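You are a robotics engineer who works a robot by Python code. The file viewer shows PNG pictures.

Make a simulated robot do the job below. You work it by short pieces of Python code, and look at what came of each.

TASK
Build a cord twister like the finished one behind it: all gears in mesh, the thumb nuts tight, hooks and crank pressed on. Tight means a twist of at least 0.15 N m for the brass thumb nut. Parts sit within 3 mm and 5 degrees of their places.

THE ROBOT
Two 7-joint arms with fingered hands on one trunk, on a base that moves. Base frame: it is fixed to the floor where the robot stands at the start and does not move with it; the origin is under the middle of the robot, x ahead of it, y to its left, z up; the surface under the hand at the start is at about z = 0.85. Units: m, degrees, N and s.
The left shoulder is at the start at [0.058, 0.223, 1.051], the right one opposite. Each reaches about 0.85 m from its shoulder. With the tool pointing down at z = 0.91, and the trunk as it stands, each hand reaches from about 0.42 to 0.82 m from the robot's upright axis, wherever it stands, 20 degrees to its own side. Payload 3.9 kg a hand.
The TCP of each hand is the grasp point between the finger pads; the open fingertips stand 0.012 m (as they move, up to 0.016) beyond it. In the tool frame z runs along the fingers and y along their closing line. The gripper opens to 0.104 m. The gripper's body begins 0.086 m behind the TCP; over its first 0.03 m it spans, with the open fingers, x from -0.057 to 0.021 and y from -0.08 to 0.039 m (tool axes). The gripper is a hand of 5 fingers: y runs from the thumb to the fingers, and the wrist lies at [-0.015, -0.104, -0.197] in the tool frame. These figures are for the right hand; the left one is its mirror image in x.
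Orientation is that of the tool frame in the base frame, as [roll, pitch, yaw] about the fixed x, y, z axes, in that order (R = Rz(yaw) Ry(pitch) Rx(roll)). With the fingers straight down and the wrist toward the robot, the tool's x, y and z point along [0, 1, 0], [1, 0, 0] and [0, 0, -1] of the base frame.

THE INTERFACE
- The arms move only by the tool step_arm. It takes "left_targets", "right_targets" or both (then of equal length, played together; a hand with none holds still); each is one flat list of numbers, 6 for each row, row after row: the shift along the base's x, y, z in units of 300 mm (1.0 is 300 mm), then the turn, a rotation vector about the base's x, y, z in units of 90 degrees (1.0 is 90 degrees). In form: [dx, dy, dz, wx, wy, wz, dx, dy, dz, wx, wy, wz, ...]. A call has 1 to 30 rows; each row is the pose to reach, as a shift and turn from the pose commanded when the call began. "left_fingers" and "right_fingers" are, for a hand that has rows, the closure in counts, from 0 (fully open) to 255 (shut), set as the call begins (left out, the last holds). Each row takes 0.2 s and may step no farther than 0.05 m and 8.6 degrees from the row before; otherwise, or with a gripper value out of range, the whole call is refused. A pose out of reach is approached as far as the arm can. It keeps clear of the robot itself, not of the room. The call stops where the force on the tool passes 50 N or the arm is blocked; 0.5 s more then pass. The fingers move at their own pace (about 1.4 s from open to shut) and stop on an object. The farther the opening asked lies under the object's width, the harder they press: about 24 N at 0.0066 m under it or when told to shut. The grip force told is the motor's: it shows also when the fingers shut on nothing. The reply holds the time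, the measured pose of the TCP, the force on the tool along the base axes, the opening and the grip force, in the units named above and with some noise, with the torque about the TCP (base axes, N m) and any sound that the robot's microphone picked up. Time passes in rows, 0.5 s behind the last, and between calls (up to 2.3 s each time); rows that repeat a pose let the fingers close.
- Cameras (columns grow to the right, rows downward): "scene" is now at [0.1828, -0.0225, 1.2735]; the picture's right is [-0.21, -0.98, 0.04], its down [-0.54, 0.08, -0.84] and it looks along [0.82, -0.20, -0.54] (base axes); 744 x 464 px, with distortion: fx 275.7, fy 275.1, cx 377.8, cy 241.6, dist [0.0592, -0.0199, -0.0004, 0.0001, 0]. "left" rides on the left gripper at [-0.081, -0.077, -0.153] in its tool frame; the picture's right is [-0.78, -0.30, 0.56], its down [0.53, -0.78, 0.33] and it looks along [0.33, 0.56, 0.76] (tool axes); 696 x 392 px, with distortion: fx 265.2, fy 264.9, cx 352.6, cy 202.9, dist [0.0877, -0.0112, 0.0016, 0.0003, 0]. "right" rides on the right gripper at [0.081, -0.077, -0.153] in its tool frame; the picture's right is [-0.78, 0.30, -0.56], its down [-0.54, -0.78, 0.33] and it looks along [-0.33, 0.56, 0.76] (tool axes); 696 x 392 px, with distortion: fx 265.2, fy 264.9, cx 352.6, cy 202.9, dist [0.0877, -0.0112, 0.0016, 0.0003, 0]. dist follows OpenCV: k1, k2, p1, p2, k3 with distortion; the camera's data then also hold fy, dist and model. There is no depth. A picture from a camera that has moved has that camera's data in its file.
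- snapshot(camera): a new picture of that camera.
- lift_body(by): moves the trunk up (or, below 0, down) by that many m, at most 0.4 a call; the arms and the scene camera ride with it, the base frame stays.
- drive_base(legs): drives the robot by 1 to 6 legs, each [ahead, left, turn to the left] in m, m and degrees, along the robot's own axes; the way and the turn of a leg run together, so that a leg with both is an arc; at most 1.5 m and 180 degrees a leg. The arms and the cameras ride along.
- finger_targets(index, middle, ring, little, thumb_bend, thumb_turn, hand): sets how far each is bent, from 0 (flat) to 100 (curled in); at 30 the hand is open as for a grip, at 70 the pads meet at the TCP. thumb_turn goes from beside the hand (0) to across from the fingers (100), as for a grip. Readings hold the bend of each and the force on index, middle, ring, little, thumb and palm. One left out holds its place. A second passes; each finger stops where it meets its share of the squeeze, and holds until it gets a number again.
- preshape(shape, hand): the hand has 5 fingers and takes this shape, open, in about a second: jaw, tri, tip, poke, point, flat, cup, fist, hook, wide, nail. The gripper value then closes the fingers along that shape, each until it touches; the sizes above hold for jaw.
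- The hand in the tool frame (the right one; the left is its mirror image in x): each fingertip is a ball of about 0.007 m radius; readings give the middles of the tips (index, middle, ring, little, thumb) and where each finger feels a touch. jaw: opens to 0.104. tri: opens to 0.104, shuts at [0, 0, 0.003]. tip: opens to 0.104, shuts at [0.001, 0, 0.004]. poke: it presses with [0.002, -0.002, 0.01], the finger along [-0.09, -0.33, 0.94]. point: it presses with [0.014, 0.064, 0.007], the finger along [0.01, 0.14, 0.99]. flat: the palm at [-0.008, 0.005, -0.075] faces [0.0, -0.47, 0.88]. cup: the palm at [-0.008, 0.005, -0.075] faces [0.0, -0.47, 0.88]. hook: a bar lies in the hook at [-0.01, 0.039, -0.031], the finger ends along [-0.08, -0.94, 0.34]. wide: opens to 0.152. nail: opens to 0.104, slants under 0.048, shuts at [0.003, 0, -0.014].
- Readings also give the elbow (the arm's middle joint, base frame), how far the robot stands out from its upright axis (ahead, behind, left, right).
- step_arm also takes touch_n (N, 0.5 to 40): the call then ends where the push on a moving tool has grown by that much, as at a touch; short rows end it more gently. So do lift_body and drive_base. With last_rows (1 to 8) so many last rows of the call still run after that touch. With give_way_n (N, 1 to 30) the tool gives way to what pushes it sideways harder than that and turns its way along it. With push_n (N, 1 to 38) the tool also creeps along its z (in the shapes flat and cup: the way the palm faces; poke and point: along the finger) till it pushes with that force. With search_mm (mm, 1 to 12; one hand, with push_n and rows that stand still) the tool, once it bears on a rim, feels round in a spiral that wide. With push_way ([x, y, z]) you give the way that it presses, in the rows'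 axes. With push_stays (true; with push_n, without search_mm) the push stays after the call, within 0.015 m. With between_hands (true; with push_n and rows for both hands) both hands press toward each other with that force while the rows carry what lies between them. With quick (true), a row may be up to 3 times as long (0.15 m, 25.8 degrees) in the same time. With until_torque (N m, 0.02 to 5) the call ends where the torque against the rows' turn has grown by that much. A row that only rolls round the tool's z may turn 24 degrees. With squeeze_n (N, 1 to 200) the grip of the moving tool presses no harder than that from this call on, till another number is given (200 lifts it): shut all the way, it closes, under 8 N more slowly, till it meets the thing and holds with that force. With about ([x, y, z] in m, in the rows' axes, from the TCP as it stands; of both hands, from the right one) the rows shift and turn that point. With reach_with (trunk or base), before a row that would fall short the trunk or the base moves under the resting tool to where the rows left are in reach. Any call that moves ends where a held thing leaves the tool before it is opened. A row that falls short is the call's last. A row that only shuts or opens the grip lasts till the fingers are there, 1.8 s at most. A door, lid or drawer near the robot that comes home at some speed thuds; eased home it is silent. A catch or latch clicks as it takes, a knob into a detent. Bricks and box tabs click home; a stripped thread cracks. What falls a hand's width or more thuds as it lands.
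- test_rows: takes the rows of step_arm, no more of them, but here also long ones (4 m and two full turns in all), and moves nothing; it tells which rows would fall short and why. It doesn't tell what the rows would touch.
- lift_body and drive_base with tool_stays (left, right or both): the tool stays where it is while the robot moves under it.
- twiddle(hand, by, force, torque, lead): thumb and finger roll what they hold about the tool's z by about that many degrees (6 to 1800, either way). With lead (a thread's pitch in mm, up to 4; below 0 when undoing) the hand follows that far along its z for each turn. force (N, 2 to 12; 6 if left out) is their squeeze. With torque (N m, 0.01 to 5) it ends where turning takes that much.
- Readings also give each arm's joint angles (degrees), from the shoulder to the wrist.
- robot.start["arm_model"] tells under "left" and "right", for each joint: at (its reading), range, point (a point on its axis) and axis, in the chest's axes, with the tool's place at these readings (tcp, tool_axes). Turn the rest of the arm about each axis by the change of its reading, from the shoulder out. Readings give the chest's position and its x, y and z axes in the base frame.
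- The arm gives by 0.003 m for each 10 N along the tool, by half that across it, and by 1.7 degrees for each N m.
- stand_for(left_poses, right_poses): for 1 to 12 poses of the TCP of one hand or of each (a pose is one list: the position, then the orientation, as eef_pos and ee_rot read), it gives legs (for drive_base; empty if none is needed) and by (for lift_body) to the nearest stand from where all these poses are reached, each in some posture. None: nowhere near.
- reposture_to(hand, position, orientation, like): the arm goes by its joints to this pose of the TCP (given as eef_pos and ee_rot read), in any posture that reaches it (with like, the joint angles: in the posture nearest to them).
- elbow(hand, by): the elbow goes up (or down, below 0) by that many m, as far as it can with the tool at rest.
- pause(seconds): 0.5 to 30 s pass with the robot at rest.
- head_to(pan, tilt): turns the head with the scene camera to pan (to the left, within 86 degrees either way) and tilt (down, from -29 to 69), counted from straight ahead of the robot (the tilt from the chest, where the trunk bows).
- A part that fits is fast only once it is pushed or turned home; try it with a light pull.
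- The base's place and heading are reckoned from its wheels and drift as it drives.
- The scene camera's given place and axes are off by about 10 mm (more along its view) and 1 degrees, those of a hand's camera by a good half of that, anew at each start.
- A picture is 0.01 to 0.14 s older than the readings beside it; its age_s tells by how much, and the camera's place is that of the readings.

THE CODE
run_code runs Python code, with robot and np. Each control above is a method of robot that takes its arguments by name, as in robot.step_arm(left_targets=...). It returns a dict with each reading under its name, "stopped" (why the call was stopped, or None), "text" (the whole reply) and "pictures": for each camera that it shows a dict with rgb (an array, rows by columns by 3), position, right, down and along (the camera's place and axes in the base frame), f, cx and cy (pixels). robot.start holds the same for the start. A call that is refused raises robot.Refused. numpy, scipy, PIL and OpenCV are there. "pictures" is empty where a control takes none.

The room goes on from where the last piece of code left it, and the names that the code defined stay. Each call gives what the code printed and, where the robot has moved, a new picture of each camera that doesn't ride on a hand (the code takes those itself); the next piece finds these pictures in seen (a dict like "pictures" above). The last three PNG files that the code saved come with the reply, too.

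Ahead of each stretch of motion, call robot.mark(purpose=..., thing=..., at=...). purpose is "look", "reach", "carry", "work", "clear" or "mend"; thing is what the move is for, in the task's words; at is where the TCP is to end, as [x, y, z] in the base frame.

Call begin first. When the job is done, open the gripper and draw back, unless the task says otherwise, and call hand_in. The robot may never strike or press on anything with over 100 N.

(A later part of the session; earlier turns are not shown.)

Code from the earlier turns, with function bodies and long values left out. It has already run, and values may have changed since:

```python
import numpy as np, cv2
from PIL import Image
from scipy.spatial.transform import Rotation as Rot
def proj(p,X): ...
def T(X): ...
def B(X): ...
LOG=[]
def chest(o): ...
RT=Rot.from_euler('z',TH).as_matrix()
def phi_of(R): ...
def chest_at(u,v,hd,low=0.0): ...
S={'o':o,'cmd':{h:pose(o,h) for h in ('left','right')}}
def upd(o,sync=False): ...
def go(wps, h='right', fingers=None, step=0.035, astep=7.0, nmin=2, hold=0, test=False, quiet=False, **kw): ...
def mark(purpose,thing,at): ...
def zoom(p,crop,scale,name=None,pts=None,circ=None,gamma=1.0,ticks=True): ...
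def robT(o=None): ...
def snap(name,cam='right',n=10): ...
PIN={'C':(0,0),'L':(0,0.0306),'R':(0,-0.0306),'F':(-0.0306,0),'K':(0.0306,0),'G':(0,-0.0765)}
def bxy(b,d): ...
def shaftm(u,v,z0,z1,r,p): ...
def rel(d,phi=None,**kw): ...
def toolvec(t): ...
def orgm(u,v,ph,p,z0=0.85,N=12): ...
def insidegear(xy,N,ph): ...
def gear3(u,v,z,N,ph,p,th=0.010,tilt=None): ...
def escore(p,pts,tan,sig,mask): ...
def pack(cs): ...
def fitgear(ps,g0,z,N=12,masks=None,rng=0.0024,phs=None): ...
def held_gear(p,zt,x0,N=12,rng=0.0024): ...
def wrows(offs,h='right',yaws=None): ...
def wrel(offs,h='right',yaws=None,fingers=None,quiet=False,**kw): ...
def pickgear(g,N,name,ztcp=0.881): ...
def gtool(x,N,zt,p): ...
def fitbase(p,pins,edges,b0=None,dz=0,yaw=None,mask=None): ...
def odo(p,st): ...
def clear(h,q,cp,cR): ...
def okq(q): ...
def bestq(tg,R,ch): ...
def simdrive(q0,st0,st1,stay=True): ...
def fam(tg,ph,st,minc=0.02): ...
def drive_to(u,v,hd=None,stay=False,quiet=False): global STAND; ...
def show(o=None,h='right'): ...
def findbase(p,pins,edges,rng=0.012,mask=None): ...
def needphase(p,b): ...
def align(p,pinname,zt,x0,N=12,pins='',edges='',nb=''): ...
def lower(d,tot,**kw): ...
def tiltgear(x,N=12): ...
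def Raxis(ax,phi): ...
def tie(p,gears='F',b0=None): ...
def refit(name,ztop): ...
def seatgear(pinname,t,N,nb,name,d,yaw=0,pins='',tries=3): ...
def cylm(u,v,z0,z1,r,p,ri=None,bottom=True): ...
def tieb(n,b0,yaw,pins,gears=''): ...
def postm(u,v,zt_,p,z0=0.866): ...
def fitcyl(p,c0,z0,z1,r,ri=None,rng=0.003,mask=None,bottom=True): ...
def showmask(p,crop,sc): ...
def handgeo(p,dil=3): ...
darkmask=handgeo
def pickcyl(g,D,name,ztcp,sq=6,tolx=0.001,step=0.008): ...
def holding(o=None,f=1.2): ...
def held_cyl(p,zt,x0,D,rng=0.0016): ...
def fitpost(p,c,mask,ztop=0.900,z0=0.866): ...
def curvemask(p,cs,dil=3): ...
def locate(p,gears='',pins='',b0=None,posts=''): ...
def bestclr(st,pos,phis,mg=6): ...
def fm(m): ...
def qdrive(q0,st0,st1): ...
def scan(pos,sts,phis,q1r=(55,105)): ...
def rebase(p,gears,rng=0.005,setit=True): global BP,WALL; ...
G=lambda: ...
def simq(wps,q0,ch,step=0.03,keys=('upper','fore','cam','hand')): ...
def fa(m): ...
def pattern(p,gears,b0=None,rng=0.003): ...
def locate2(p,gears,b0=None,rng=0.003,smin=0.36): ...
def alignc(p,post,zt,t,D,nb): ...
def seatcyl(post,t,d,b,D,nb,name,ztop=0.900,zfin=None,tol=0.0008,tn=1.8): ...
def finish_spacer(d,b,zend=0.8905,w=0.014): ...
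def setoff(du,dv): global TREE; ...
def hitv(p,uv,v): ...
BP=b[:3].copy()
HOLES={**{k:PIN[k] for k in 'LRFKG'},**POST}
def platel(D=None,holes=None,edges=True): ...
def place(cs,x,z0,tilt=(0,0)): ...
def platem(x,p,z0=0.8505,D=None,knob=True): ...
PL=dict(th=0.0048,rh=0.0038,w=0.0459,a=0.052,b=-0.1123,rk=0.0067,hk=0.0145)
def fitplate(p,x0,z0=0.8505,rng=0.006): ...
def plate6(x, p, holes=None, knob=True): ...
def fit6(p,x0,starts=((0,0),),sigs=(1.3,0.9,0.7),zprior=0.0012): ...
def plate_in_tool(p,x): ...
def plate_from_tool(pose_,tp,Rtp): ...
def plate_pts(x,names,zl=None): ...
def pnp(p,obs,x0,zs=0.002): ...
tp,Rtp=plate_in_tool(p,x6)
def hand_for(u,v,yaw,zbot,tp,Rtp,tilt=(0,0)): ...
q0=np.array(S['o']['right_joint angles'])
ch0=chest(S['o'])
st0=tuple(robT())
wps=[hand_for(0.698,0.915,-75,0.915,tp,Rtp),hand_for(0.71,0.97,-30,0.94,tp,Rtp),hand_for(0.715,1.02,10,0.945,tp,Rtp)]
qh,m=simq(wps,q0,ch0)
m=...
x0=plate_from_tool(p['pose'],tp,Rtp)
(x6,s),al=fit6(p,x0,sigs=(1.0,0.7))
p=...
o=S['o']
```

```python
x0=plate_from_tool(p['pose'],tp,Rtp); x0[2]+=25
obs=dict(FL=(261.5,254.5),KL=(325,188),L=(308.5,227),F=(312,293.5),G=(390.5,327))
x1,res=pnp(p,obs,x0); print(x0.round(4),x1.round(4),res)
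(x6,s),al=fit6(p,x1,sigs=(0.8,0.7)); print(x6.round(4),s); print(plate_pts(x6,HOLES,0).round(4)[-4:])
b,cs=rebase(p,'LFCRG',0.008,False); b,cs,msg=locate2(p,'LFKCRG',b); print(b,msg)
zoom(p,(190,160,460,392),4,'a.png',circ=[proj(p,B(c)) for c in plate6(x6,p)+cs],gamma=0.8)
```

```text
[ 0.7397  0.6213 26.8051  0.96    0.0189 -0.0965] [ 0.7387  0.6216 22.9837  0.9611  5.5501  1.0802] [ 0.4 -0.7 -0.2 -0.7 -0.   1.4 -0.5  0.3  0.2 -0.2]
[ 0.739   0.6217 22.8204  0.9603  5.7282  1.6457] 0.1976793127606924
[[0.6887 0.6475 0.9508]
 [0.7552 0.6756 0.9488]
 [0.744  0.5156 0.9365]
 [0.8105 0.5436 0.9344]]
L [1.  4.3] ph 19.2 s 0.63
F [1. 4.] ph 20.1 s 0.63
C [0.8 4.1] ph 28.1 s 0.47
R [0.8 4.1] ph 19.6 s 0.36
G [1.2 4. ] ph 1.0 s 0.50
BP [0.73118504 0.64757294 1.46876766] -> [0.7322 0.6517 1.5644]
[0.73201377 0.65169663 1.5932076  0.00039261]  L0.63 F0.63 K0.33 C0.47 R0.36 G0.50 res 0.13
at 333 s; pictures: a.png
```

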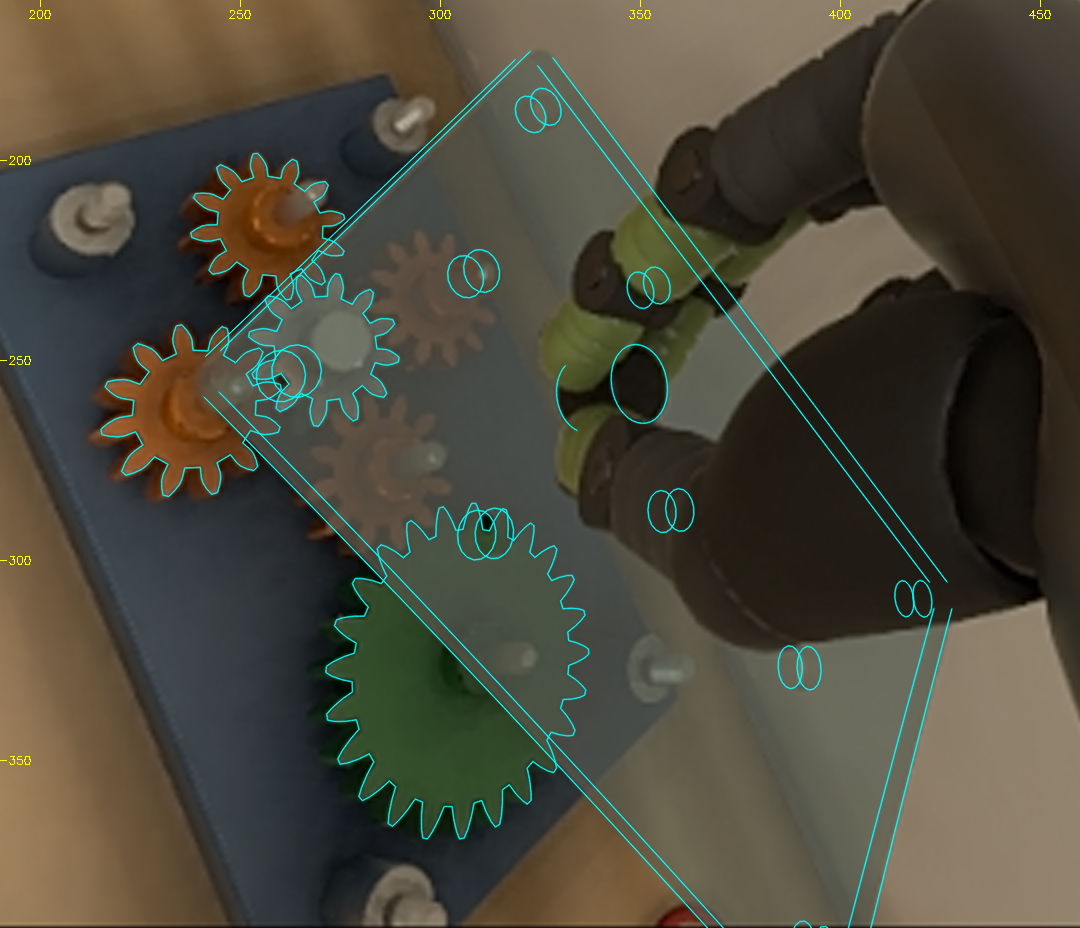

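```python
BP=b[:3].copy(); WALL=BP[0]+0.081
tp,Rtp=plate_in_tool(p,x6); print(tp)
wps=[hand_for(BP[0]+0.002,BP[1]-0.012,8,0.935,tp,Rtp,(2,0.5)),hand_for(BP[0],BP[1],BP[2],0.918,tp,Rtp),hand_for(BP[0],BP[1],BP[2],0.912,tp,Rtp)]
qa,m=simq(wps+[hand_for(BP[0],BP[1],BP[2],0.886,tp,Rtp)],S['o']['right_joint angles'],chest(S['o'])); print(qa.round(0),fa(m))
o=go(wps,step=0.008,astep=3.5); print(o['right_fingertips'],o.get('right_touch'))
p=snap('r120'); x0=plate_from_tool(p['pose'],tp,Rtp); (x6,s),al=fit6(p,x0,sigs=(1.0,0.7)); print(x0.round(4),x6.round(4),s)
zoom(p,(220,160,460,392),4,'a.png',circ=[proj(p,B(c)) for c in plate6(x6,p)],gamma=0.8); zoom(p,(220,160,460,392),4,'b.png',gamma=0.8)
```

```text
[-0.0015884   0.00109504  0.00190174]
[  33.   83.  -58.   96. -144.   63.  -97.] 0.068f e0.000 j5:19 q6:36 dq7 up104 fo68 ha88 ca96 fi143 wa119
pos [0.7299 0.6537 0.9281] read [0.2 0.9 0.1] cmd [ 0.5 -0.5  0.2] phi 17.5 z [ 0.093 -0.146] F [-0.8  0.3 -0.3] M [0.02 0.03 0.01] open 0.004 ff [14.8, 18.4, 0.1, 0.0, 14.7, 0.1]
  q [34, 86, -56, 98, -142, 66, -100] clr 0.074 fore elb [0.563 0.36  1.233] t 335.1
[[0.0087, 0.0039, 0.0025], [-0.0049, 0.0099, 0.0039], [-0.025, -0.0042, -0.0661], [-0.0372, -0.0058, -0.0703], [0.0013, -0.0108, 0.0021]] [[0.0052, 0.0029, 0.0037], [-0.0038, 0.0072, 0.0038], None, None, [0.0005, -0.0058, 0.0032]]
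[ 0.7315  0.6522  1.6913  0.9266 -0.301   0.0591] [0.7304 0.6515 0.7105 0.9263 2.1046 2.7647] 0.129796760130827
at 335 s; pictures: scene, a.png, b.png
```

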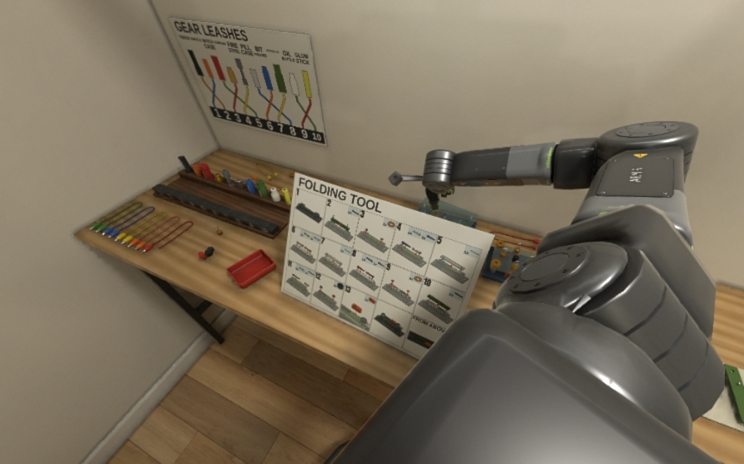

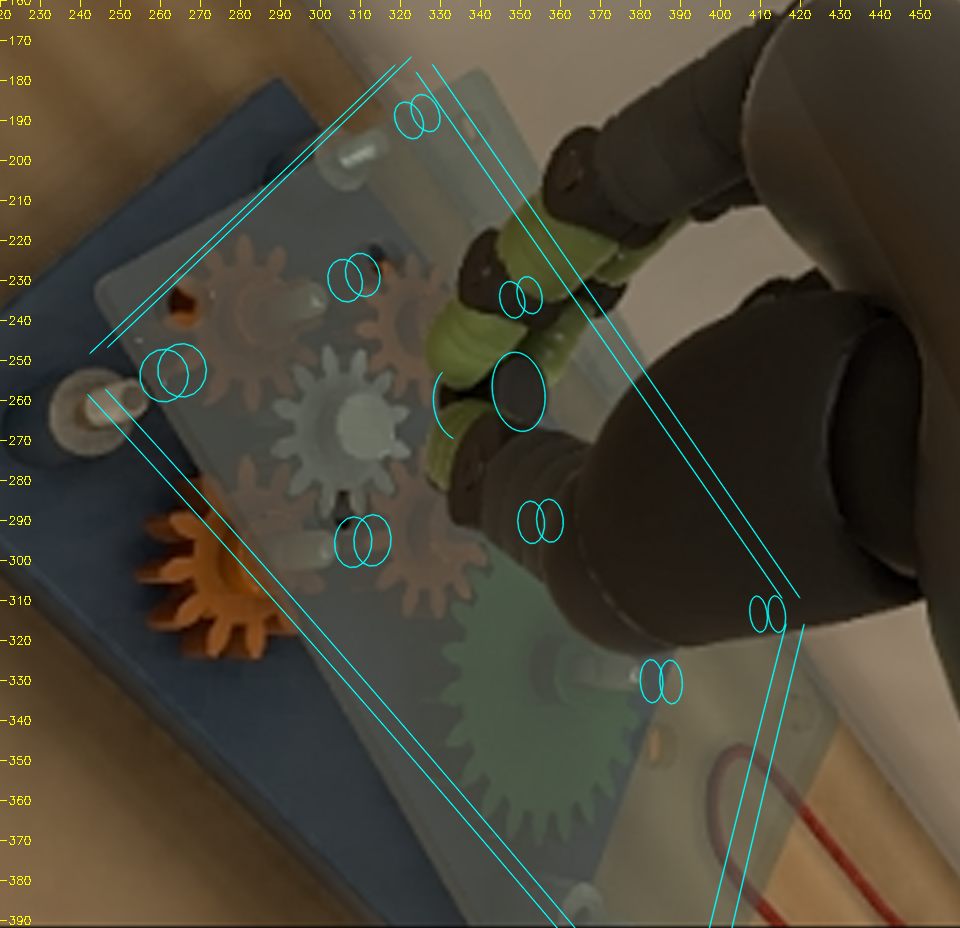

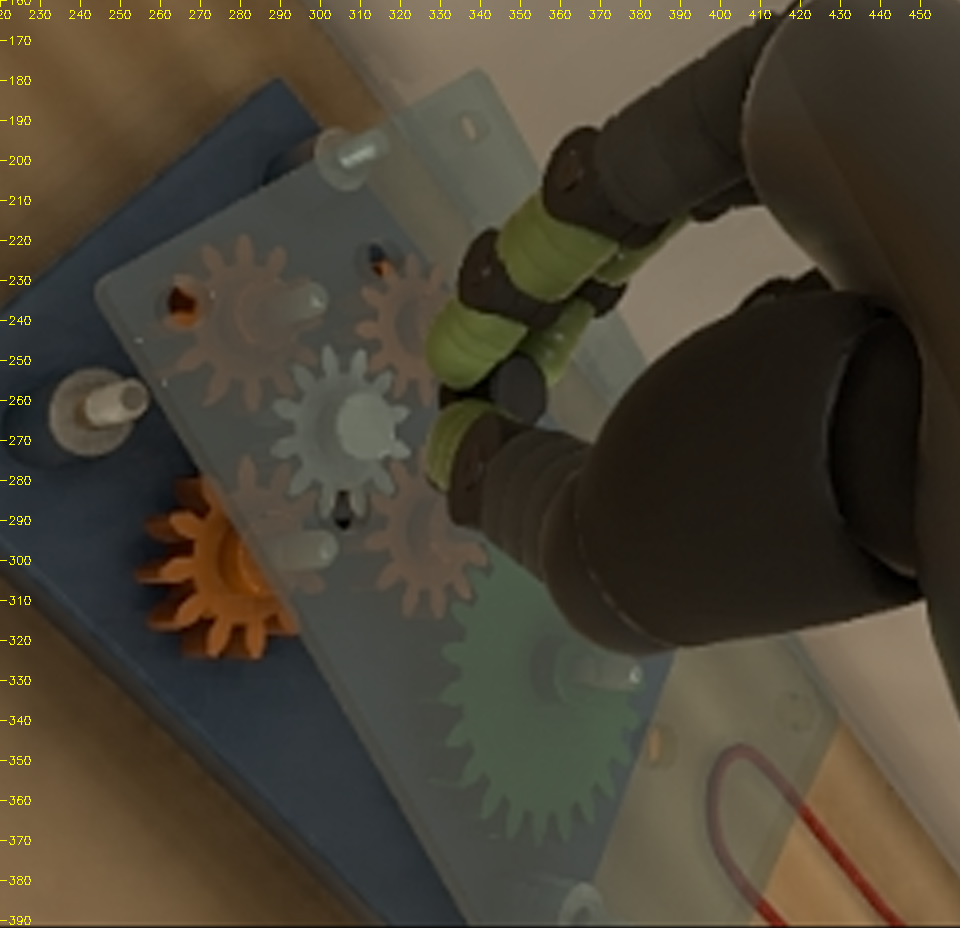

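```python
obs=dict(FL=(265.5,236),KL=(338,192),L=(314.5,225),F=(306,287.5),G=(384,346.5),KR=(419,338))
x1,res=pnp(p,obs,x0); print(x0.round(4),x1.round(4),res)
(x6,s),al=fit6(p,x1,sigs=(0.8,0.7)); print(x6.round(4),s); print(dict(zip(HOLES,plate_pts(x6,HOLES,0).round(4).tolist())))
b,cs,msg=locate2(p,'LFKCRG',smin=0.28); print(b,msg)
zoom(p,(220,160,460,392),4,'a.png',circ=[proj(p,B(c)) for c in plate6(x6,p)+cs],gamma=0.8)
print(S['o']['right_bend'],S['o']['right_grasp_force']); [print(L['t'],L['right_bend'],L['right_grasp_force']) for L in LOG[-6:]]
```

```text
[ 0.7315  0.6522  1.6913  0.9266 -0.301   0.0591] [  0.7312   0.651  -10.7064   0.9264  -1.3978  -2.5317] [ 0.1  0.3 -0.3 -0.3  0.2 -0.1 -0.  -0.2 -0.1  0.   0.1  0.2]
[  0.7314   0.6509 -10.4166   0.9258  -1.1227  -2.1707] 0.21193177829852608
{'L': [0.7374, 0.6804, 0.9104], 'R': [0.7264, 0.6206, 0.9116], 'F': [0.702, 0.656, 0.9098], 'K': [0.7618, 0.645, 0.9121], 'G': [0.7182, 0.5761, 0.9124], 'FL': [0.7041, 0.6984, 0.9088], 'KL': [0.7751, 0.6853, 0.9115], 'FR': [0.6781, 0.557, 0.9116], 'KR': [0.7491, 0.5439, 0.9143]}
[ 0.73102087  0.65012512  1.61434734 -0.00070104]  L0.32 F0.54 K0.27 C0.43 R0.23 G0.17 res 0.04
[71.0, 67.0, 100.0, 100.0, 66.0, 100.0] 17.8
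321.9 [61.0, 61.0, 95.0, 96.0, 61.0, 100.0] 0.1
323.5 [69.0, 69.0, 99.0, 100.0, 67.0, 100.0] 18.0
325.2 [70.0, 69.0, 100.0, 100.0, 67.0, 100.0] 17.9
330.0 [70.0, 68.0, 100.0, 100.0, 67.0, 100.0] 18.2
332.8 [71.0, 66.0, 100.0, 100.0, 67.0, 100.0] 18.4
335.1 [71.0, 67.0, 100.0, 100.0, 66.0, 100.0] 17.8
at 335 s; pictures: a.png
```

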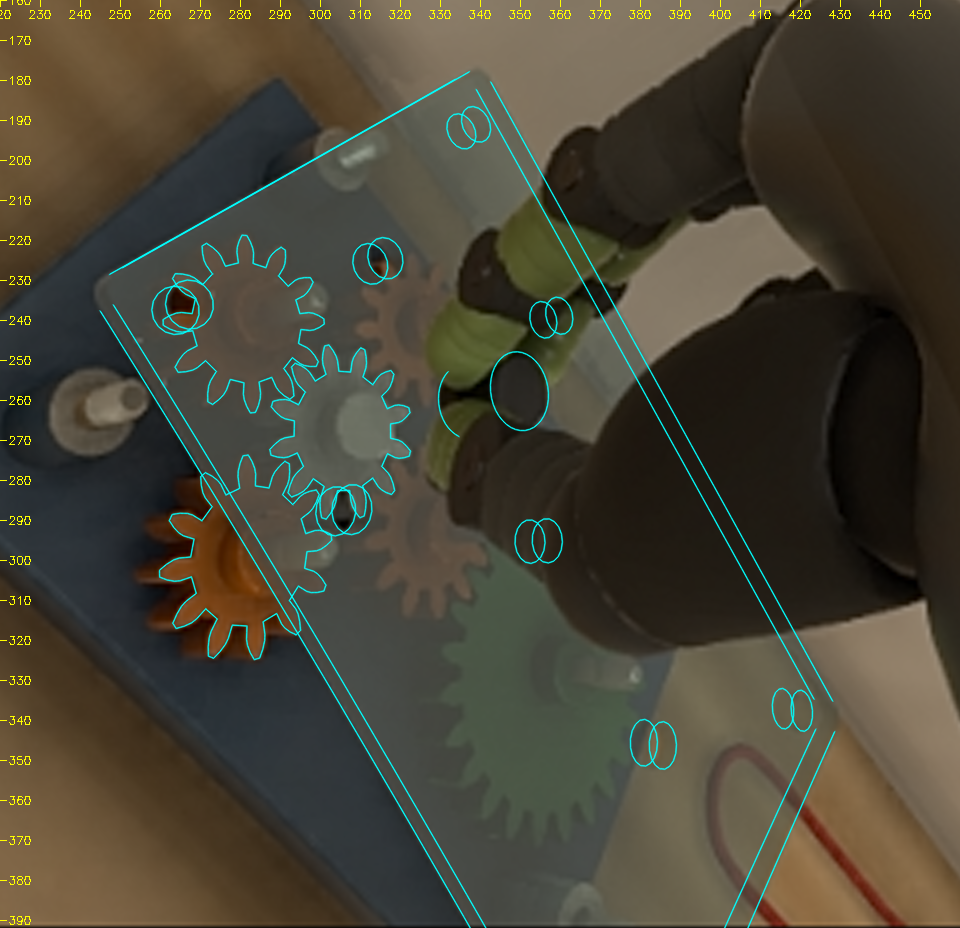

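```python
def plate_now(name,tp,Rtp,dyaws=(0,-3,3,-6,6,-10,10)):
    p=snap(name); x0=plate_from_tool(p['pose'],tp,Rtp); m=darkmask(p); c=[]
    for dy in np.arange(-14,14.1,1.0):
        for tx in (-3,-1.5,0,1.5,3):
            for ty in (-3,0,3):
                x=x0+[0,0,dy,0,tx,ty]; k=pack(plate6(x,p)); c.append((escore(p,k[0],k[1],1.2,m),tuple(x)))
    c.sort(reverse=True); res=[fit6(p,np.array(x),sigs=(1.0,0.7))[0] for _,x in c[:3]]; x6,s=max(res,key=lambda r:r[1])
    print('pred',x0.round(4),'fit',x6.round(4),round(s,3)); return p,x6
tp,Rtp=plate_in_tool(p,x6)
o=go([hand_for(b[0],b[1],b[2],0.9105,tp,Rtp)],step=0.004,astep=1.8); print(o['right_fingertips'],o.get('right_touch'))
p,x6=plate_now('r121',tp,Rtp); b,cs,msg=locate2(p,'LFKCRG',smin=0.28); print(b,msg)
zoom(p,(220,160,460,392),4,'a.png',circ=[proj(p,B(c)) for c in plate6(x6,p)+cs],gamma=0.8); zoom(p,(220,160,460,392),4,'b.png',gamma=0.8)
```

```text
pos [0.7283 0.6529 0.9273] read [ 0.   1.6 -1.3] cmd [ 0.7 -0.4  0.5] phi 29.4 z [ 0.088 -0.108] F [-0.3  0.2 -1.8] M [ 0.02 -0.07  0.  ] open 0.0002 ff [9.7, 20.0, 0.1, 0.0, 17.9, 0.0]
  q [32, 90, -58, 99, -138, 52, -108] clr 0.085 fore elb [0.56  0.345 1.255] t 337.4
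[[0.0089, 0.0069, 0.0048], [-0.0098, -0.0033, -0.0015], [-0.025, -0.0042, -0.0661], [-0.0372, -0.0058, -0.0703], [0.0134, -0.0004, -0.0007]] [[0.0066, 0.0038, 0.0058], [-0.0043, -0.0014, 0.0012], None, None, [0.0086, -0.002, -0.0032]]
pred [ 0.7304  0.6505  1.5273  0.9248 -0.1957 -0.2153] fit [ 0.7319  0.6487 -0.549   0.9232  2.3261  9.4281] 0.174
[ 0.7320126   0.65072606  1.61853511 -0.0003295 ]  L0.30 F0.33 K0.16 C0.36 R0.30 G0.45 res 0.04
at 337 s; pictures: scene, a.png, b.png
```

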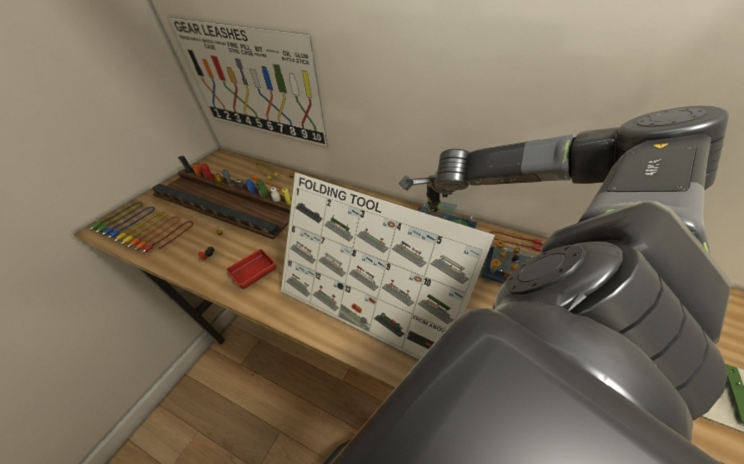

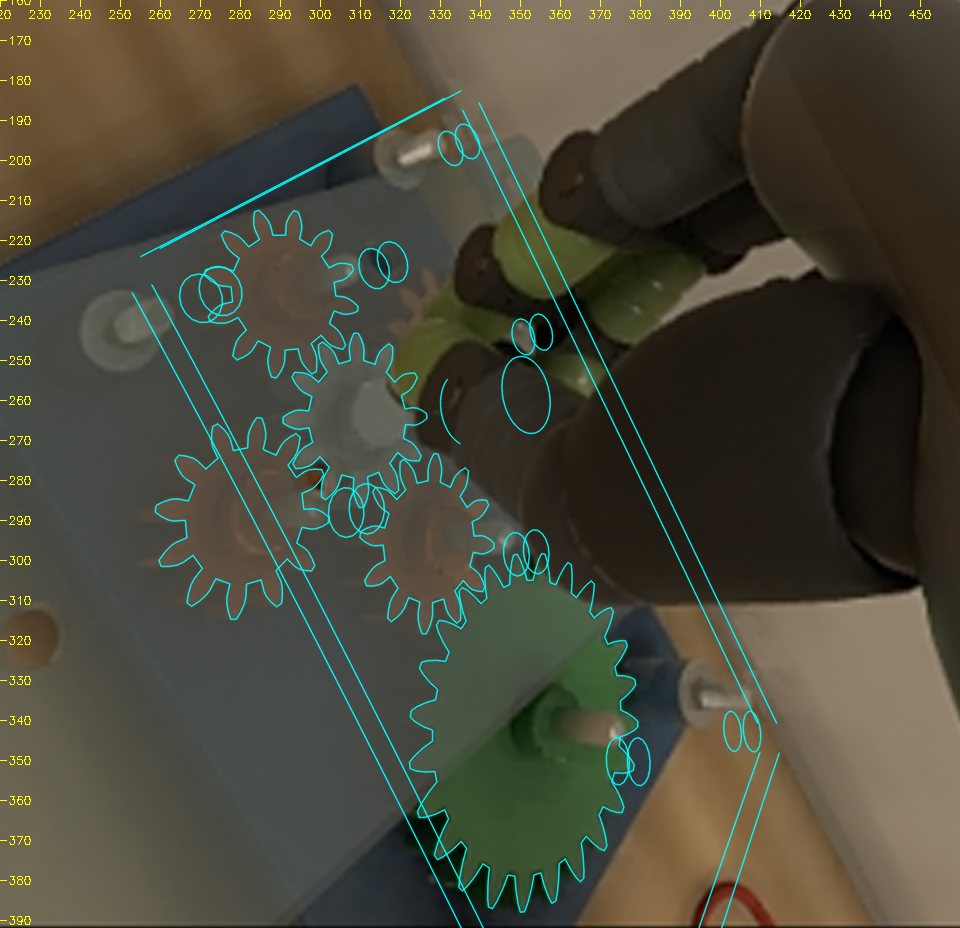

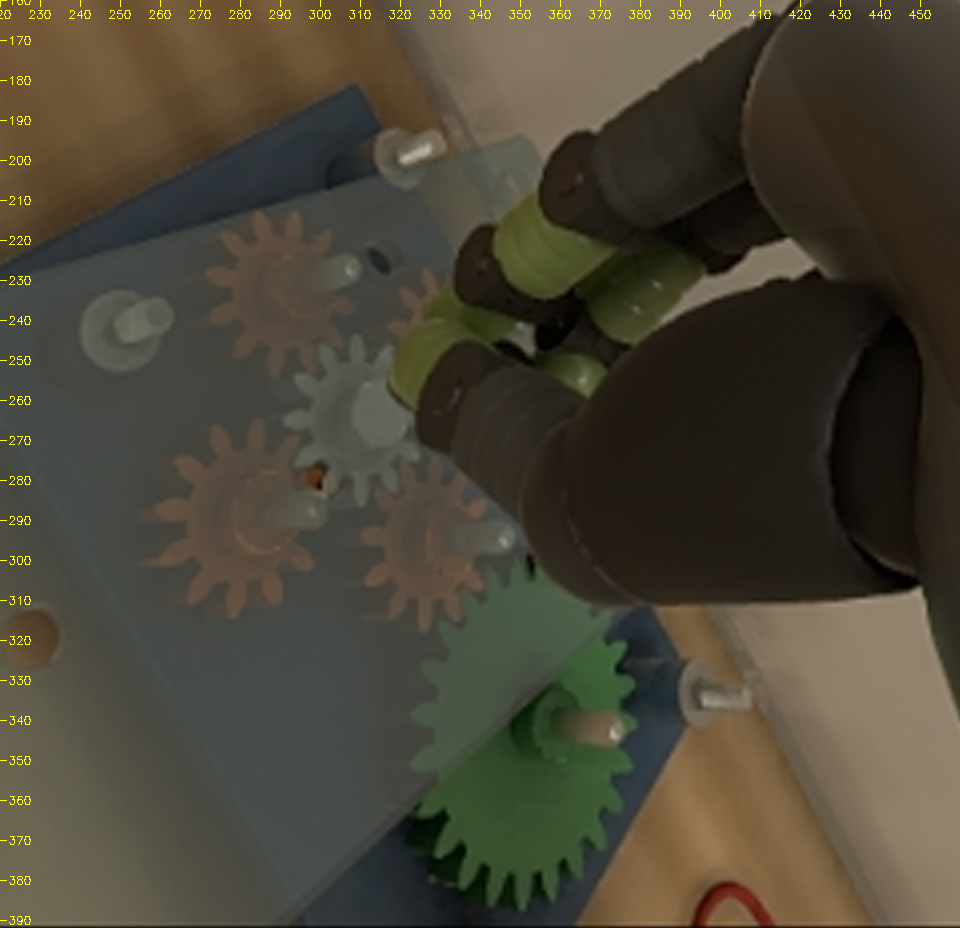

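```python
Image.fromarray(cv2.resize(p['rgb'],None,fx=2,fy=2,interpolation=cv2.INTER_CUBIC)).save('b.png')
s1=snap('s121','scene'); zoom(s1,(380,160,520,270),7,'c.png',gamma=0.8)
x0=plate_from_tool(p['pose'],tp,Rtp); x0[2]=-90
for obs in (dict(G=(228.5,319.5),R=(299.5,279.5),F=(315,225),K=(353,301.5),FL=(348,206)),):
    x1,res=pnp(p,obs,x0); print(x1.round(4),res)
(x6,s),al=fit6(p,x1,sigs=(0.8,0.7)); print(x6.round(4),s); print(dict(zip(HOLES,plate_pts(x6,HOLES,0).round(4).tolist())))
zoom(p,(60,160,460,392),3,'a.png',circ=[proj(p,B(c)) for c in plate6(x6,p)],gamma=0.8)
```

```text
[   0.7285    0.6531 -100.871     0.9257   -1.2563  -11.0875] [-0.2 -0.1  0.5  0.4 -0.3 -0.1 -0.2 -0.2  0.1  0.1]
[   0.7286    0.6531 -100.9185    0.926    -1.2017  -11.5059] 0.20350992179123112
{'L': [0.7576, 0.6445, 0.9108], 'R': [0.6979, 0.6561, 0.9121], 'F': [0.7333, 0.6795, 0.9054], 'K': [0.7222, 0.621, 0.9175], 'G': [0.6536, 0.6647, 0.913], 'FL': [0.7757, 0.6769, 0.9034], 'KL': [0.7624, 0.6074, 0.9178], 'FR': [0.6346, 0.7044, 0.9064], 'KR': [0.6213, 0.6349, 0.9208]}
at 337 s; pictures: b.png, c.png, a.png
```

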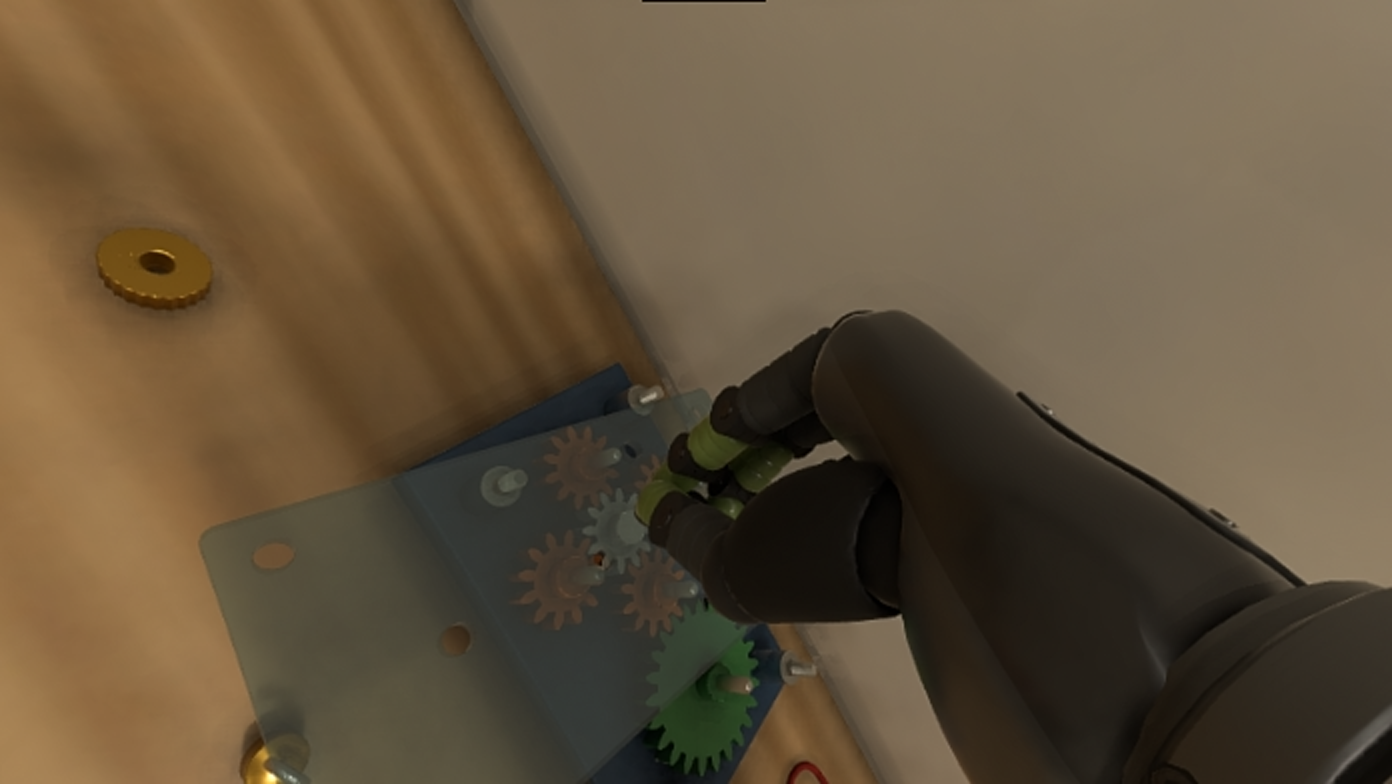

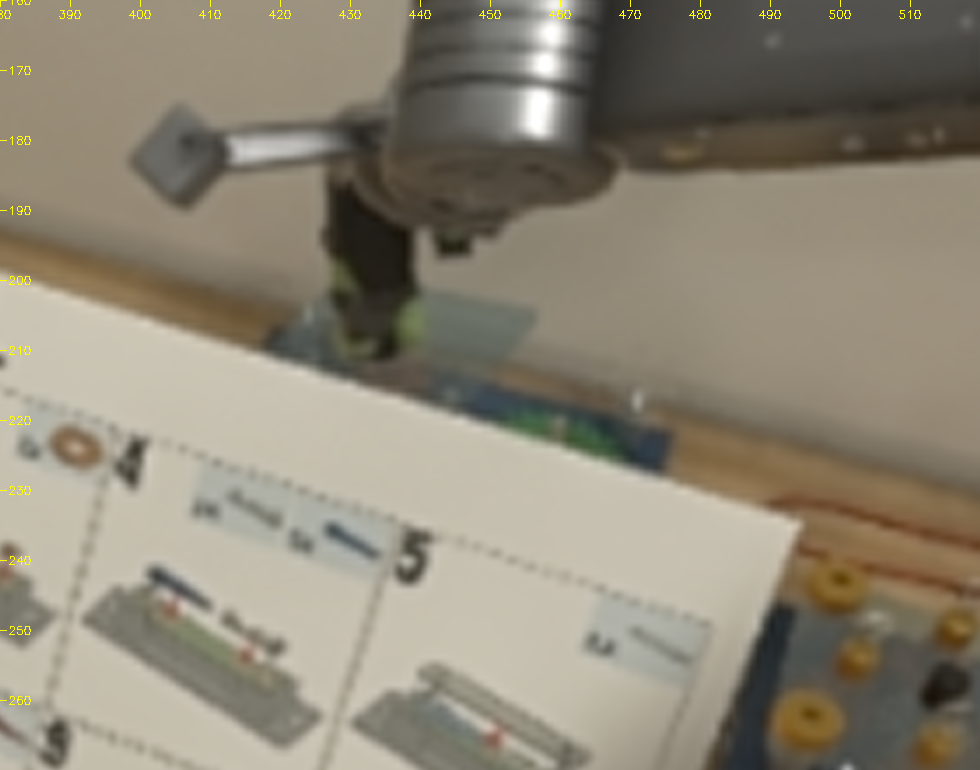

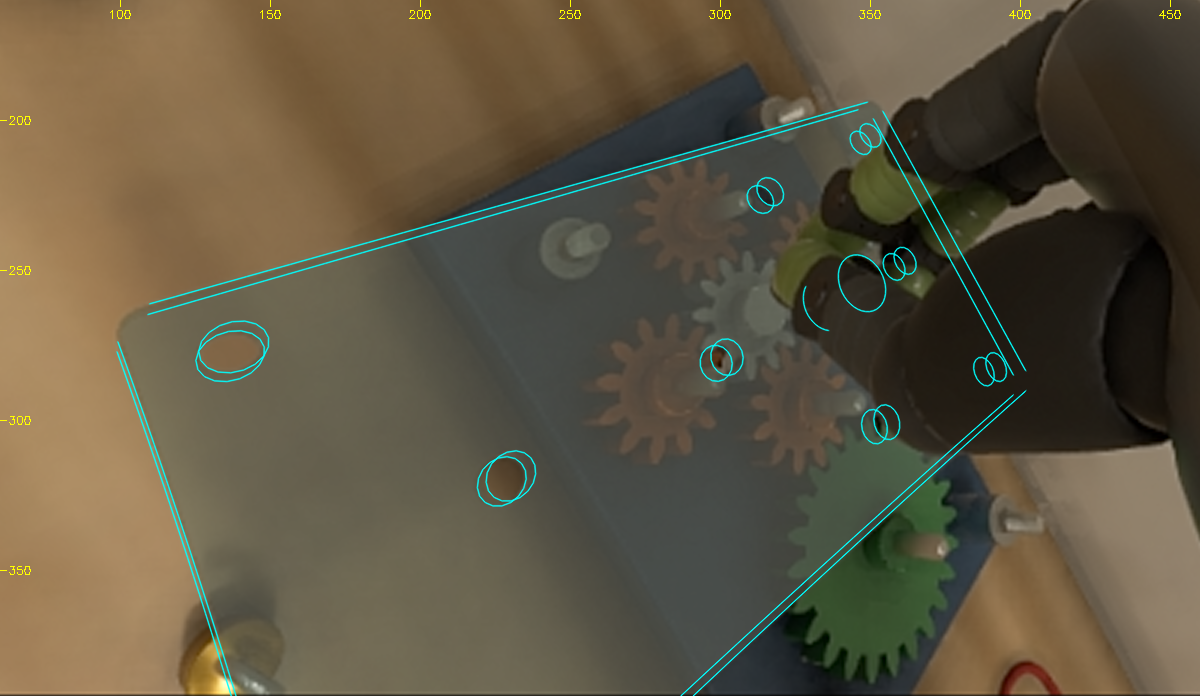

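```python
tp,Rtp=plate_in_tool(p,x6); b=np.array([0.7318,0.6507,1.6,-0.0004]); BP=b[:3].copy()
tgt=(BP[0]+0.016,BP[1]-0.002,x6[2])
wps=[hand_for(BP[0]+0.006,BP[1],x6[2],0.911,tp,Rtp,(-0.5,-4)),hand_for(*tgt,0.9075,tp,Rtp)]
qa,m=simq(wps+[hand_for(*tgt,0.902,tp,Rtp)],S['o']['right_joint angles'],chest(S['o'])); print(qa.round(0),fa(m),T(wps[-1][1][:,2]),phi_of(wps[-1][1]))
mark('mend','top plate',hand_for(*tgt,0.902,tp,Rtp)[0])
o=go(wps,step=0.004,astep=2.0); print(o['right_fingertips'],o.get('right_touch'))
p,x6=plate_now('r122',tp,Rtp); print(plate_pts(x6,HOLES,0)[:,2].round(4))
zoom(p,(60,160,460,392),3,'a.png',circ=[proj(p,B(c)) for c in plate6(x6,p)],gamma=0.8)
```

```text
[  28.   94.  -63.   98. -154.   37.  -86.] 0.084f e0.000 j5:9 q6:36 dq8 up135 fo84 ha100 ca98 fi151 wa127 [ 0.1456277   0.08324135 -0.98583135] 28.633408253375794
pos [0.7467 0.6474 0.9241] read [ 0.4  0.8 -0.9] cmd [ 0.7  0.8 -0.6] phi 28.8 z [0.145 0.082] F [ 0.5 -1.  -0.8] M [-0.03 -0.01  0.01] open 0.0002 ff [0.0, 12.6, 0.1, 0.0, 24.4, 0.0]
  q [28, 95, -63, 99, -153, 37, -87] clr 0.087 fore elb [0.555 0.332 1.274] t 339.4
[[0.0116, 0.0053, 0.0034], [-0.0098, -0.0062, -0.0024], [-0.025, -0.0042, -0.0661], [-0.0372, -0.0058, -0.0703], [0.0137, -0.0002, -0.0013]] [None, [-0.0054, -0.0007, -0.002], None, None, [0.0116, 0.0012, -0.0017]]
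pred [   0.7471    0.6479 -100.7473    0.9229    0.0184   -0.1111] fit [  0.7478   0.6481 -98.6945   0.9229   0.5945   3.0307] 0.117
[0.9084 0.9078 0.9097 0.9065 0.9073 0.9105 0.9066 0.909  0.9052]
at 339 s; pictures: scene, a.png
```

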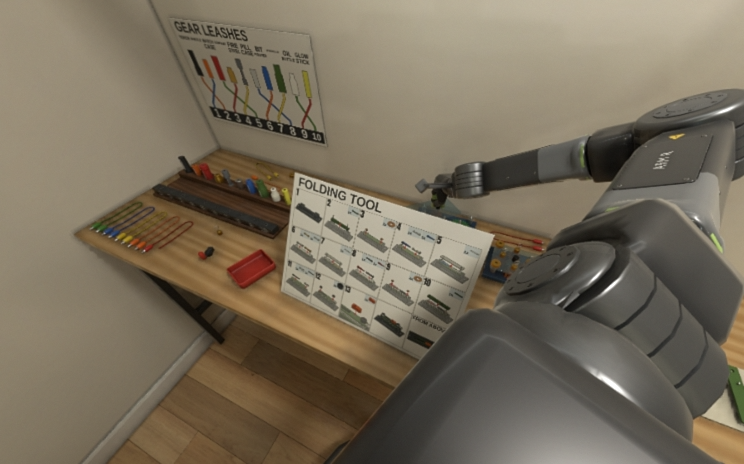

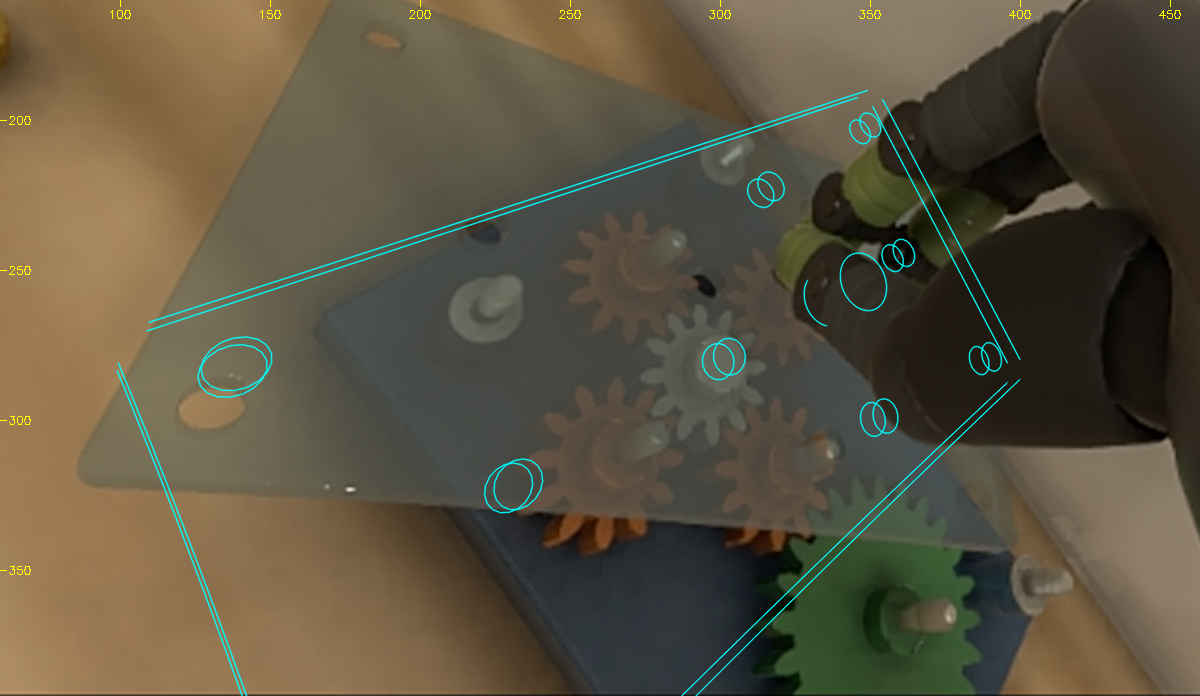

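```python
x0=plate_from_tool(p['pose'],tp,Rtp); x0[2]=-145
obs=dict(KR=(130,295.5),FR=(188,173),G=(222,237.5),R=(295,255),K=(334,307))
x1,res=pnp(p,obs,x0); print(x1.round(4),res)
(x6,s),al=fit6(p,x1,sigs=(0.8,0.7)); print(x6.round(4),s); print(dict(zip(HOLES,plate_pts(x6,HOLES,0).round(4).tolist())))
b_,cs,msg=locate2(p,'LFKCRG',smin=0.28); print(b_,msg)
zoom(p,(60,120,460,392),3,'a.png',circ=[proj(p,B(c)) for c in plate6(x6,p)],gamma=0.8)
def plan_plate(x6,b,name='b.png'):
    im=np.full((700,700,3),255,np.uint8); f=lambda X:(int(350-(X[1]-b[1])*2500),int(300-(X[0]-b[0])*2500))
    for k in HOLES: cv2.circle(im,f(bxy(b,HOLES[k])),7,(255,0,0) if k in PIN else (0,0,255),-1)
    for c in plate6(x6,p): cv2.polylines(im,[np.array([f(X) for X in c])],False,(0,120,0),1)
    cg=bxy(x6,(0,-0.029)); cv2.circle(im,f(cg),5,(0,0,0),-1); cv2.line(im,f((b[0]+0.081,0)),f((b[0]+0.081,1.0)),(0,0,0),2); Image.fromarray(im).save(name)
plan_plate(x6,b)
```

```text
[   0.7453    0.648  -136.0801    0.9247    0.5873   -5.1347] [ 0.8  0.3  0.   0.2 -1.1 -1.  -0.4 -0.9  0.3  1.3]
[   0.7451    0.6472 -136.0561    0.9244   -0.4421   -5.5886] 0.2317466592957219
{'L': [0.7651, 0.6244, 0.9094], 'R': [0.7229, 0.6681, 0.9099], 'F': [0.7658, 0.6673, 0.9067], 'K': [0.7223, 0.6252, 0.9126], 'G': [0.6916, 0.7007, 0.9102], 'FL': [0.799, 0.6408, 0.9058], 'KL': [0.7473, 0.5909, 0.9128], 'FR': [0.6993, 0.7444, 0.9069], 'KR': [0.6476, 0.6945, 0.9139]}
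[ 0.73186927  0.65035664  1.62856161 -0.00058868]  L0.30 F0.41 K0.20 C0.39 R0.37 G0.34 res 0.05
at 339 s; pictures: a.png, b.png
```

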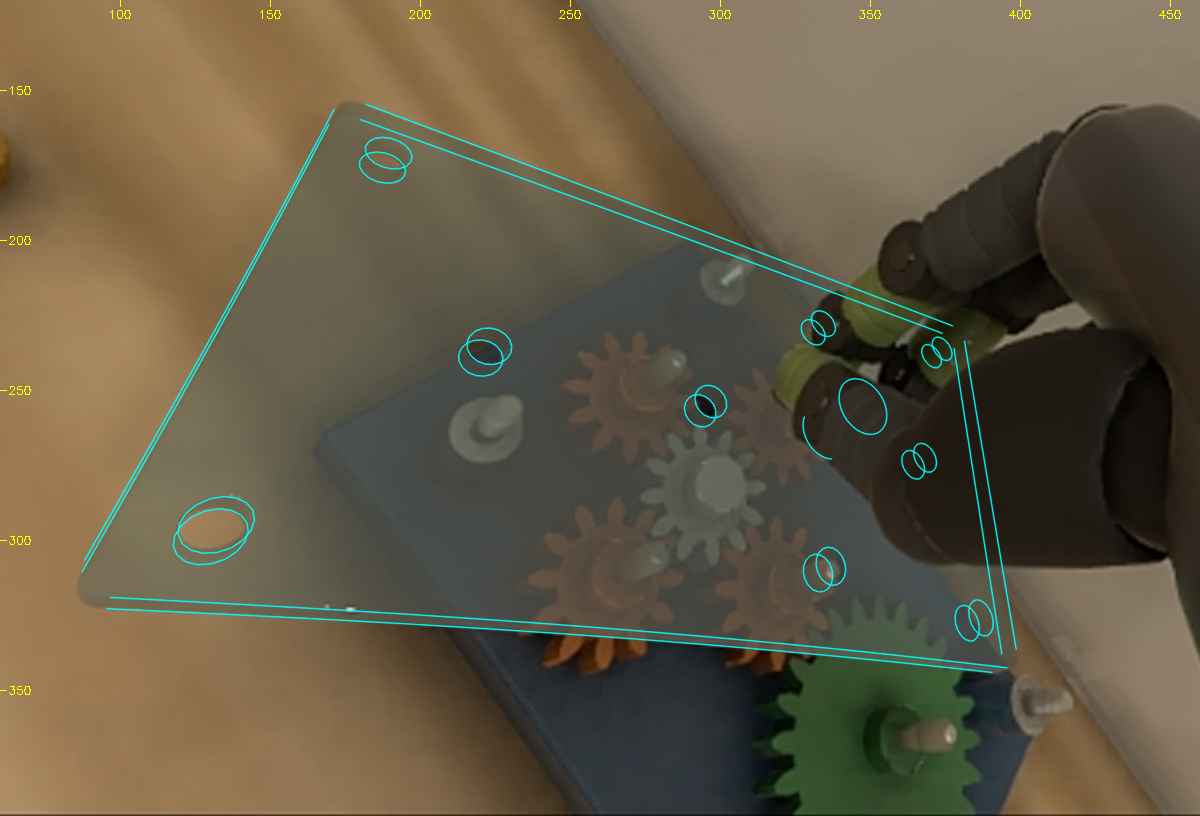

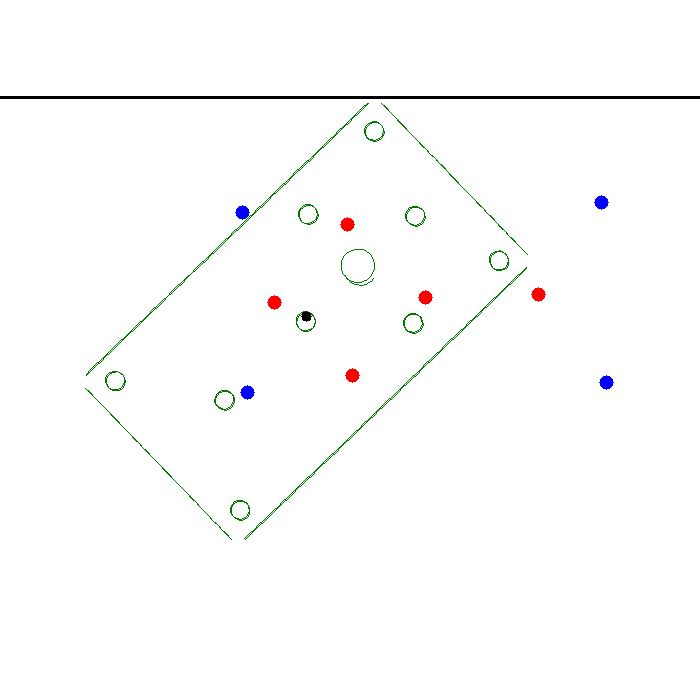

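```python
tp,Rtp=plate_in_tool(p,x6); print(tp,S['o']['right_bend'])
for yaw in (-136,-120,-105):
  for ty in (0,-3):
    tgt=(BP[0]+0.011,BP[1]-0.003,yaw); wps=[hand_for(*tgt,0.909,tp,Rtp,(0,ty)),hand_for(*tgt,0.902,tp,Rtp,(0,ty))]
    qa,m=simq(wps,S['o']['right_joint angles'],chest(S['o']),0.005); print(yaw,ty,qa.round(0),fa(m),T(wps[-1][1][:,2]).round(2),round(phi_of(wps[-1][1])))
for ph in (-45,-60,-75):
    qa,m=simq([((0.742,0.648,0.95),20),((0.742,0.648,0.94),ph),((0.742,0.648,0.921),ph)],S['o']['right_joint angles'],chest(S['o']),0.01); print('regrip',ph,qa.round(0),fa(m))
    qa,m=simq([((0.742,0.648,0.93),ph),((0.732,0.651,0.93),60),((0.732,0.651,0.904),60)],qa,chest(S['o']),0.01); print('   to 60',qa.round(0),fa(m))
```

```text
[ 0.00057346 -0.00144487 -0.00046847] [69.0, 75.0, 100.0, 100.0, 73.0, 95.0]
-136 0 [  29.   94.  -64.   99. -159.   37.  -82.] 0.083f e0.009 j5:5 q6:37 dq5 up142 fo83 ha105 ca106 fi150 wa131 [ 0.22  0.14 -0.97] 29
-136 -3 [  28.   94.  -65.  100. -162.   38.  -79.] 0.079f e0.000 j5:1 q6:37 dq5 up142 fo79 ha103 ca105 fi149 wa135 [ 0.18  0.11 -0.98] 29
-120 0 [ 100.   99. -133.   96. -163.   20.  -98.] 0.088f e0.000 j5:1 q6:19 dq30 up146 fo88 ha110 ca105 fi138 wa114 [ 0.17  0.2  -0.97] 45
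-120 -3 [  50.   96.  -87.   95. -163.   19.  -91.] 0.089f e0.000 j5:1 q6:18 dq9 up146 fo89 ha112 ca106 fi140 wa109 [ 0.15  0.15 -0.98] 45
-105 0 [  67.   97. -106.   89. -163.   -1. -102.] 0.089f e0.000 j5:1 q6:0 dq11 up146 fo89 ha103 ca106 fi132 wa79 [ 0.11  0.24 -0.97] 60
-105 -3 [  27.   97.  -69.   88. -163.   -0.  -98.] 0.089f e0.000 j5:1 q6:0 dq5 up146 fo89 ha111 ca107 fi135 wa77 [ 0.1   0.19 -0.98] 60
regrip -45 [  41.   69.  -50.   79. -136.  100.  -60.] 0.044u e0.000 j6:13 q6:39 dq9 up44 fo62 ha110 ca110 fi139 wa46
   to 60 [ -14.   95.  -24.   87.  -93.   16. -167.] 0.047u e0.012 j7:5 q6:16 dq23 up47 fo64 ha105 ca104 fi141 wa46
regrip -60 [  45.   64.  -48.   70. -136.  107.  -53.] 0.022u e0.000 j6:5 q6:39 dq9 up22 fo49 ha110 ca110 fi142 wa15
   to 60 [ -22.   98.  -18.   87.  -90.   13. -167.] 0.024u e0.010 j7:5 q6:13 dq23 up24 fo51 ha103 ca104 fi142 wa15
regrip -75 [  51.   60.  -53.   60. -132.  111.  -43.] 0.012u e0.000 j6:1 q6:39 dq9 up12 fo40 ha110 ca110 fi148 wa-13
   to 60 [ -24.   98.  -17.   87.  -90.   13. -167.] 0.014u e0.013 j6:3 q6:13 dq39 up14 fo43 ha103 ca104 fi142 wa-13
at 339 s; pictures: none, as the robot has not moved
```

```python
o=wrel([(-0.0015,-0.0005,-0.001),(-0.003,-0.001,-0.002),(-0.003,-0.001,-0.0025)],touch_n=2.5); print(o['right_fingertips'],o['right_bend'])
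o=upd(robot.finger_targets(middle=73,thumb_bend=71,hand='right')); show(); print(o['right_fingertips'],o['right_bend'],o.get('right_touch'))
p=snap('r123'); zoom(p,(60,120,460,392),3,'a.png',gamma=0.8)
```

```text
pos [0.7443 0.6468 0.9208] read [ 0.3  1.4 -0.2] cmd [0.2 0.4 0.3] phi 28.7 z [0.146 0.081] F [ 0.3  0.5 -0.4] M [-0.02 -0.01  0.  ] open 0.0002 ff [0.0, 12.6, 0.1, 0.0, 24.4, 0.0]
  q [28, 94, -64, 99, -155, 37, -86] clr 0.085 fore elb [0.556 0.333 1.273] t 340.4
[[0.0116, 0.0053, 0.0034], [-0.0098, -0.0062, -0.0024], [-0.025, -0.0042, -0.0661], [-0.0372, -0.0058, -0.0703], [0.0137, -0.0002, -0.0013]] [69.0, 75.0, 100.0, 100.0, 73.0, 95.0]
pos [0.7448 0.6463 0.9215] read [-0.   1.9  0.1] cmd [-0.3  0.9 -0.4] phi 28.8 z [0.146 0.081] F [ 0.2 -0.7  1.3] M [ 0.03  0.04 -0.01] open 0.0002 ff [0.0, 1.5, 0.0, 0.1, 0.1, 0.0]
  q [28, 94, -64, 99, -154, 37, -86] clr 0.085 fore elb [0.555 0.332 1.274] t 341.7
[[0.0073, -0.0018, 0.0023], [-0.0088, -0.0024, 0.0002], [-0.025, -0.0042, -0.0661], [-0.0372, -0.0058, -0.0703], [0.0122, -0.0092, 0.0029]] [72.0, 73.0, 100.0, 100.0, 69.0, 95.0] [None, [-0.0065, -0.0076, -0.0004], None, None, None]
at 342 s; pictures: scene, a.png
```

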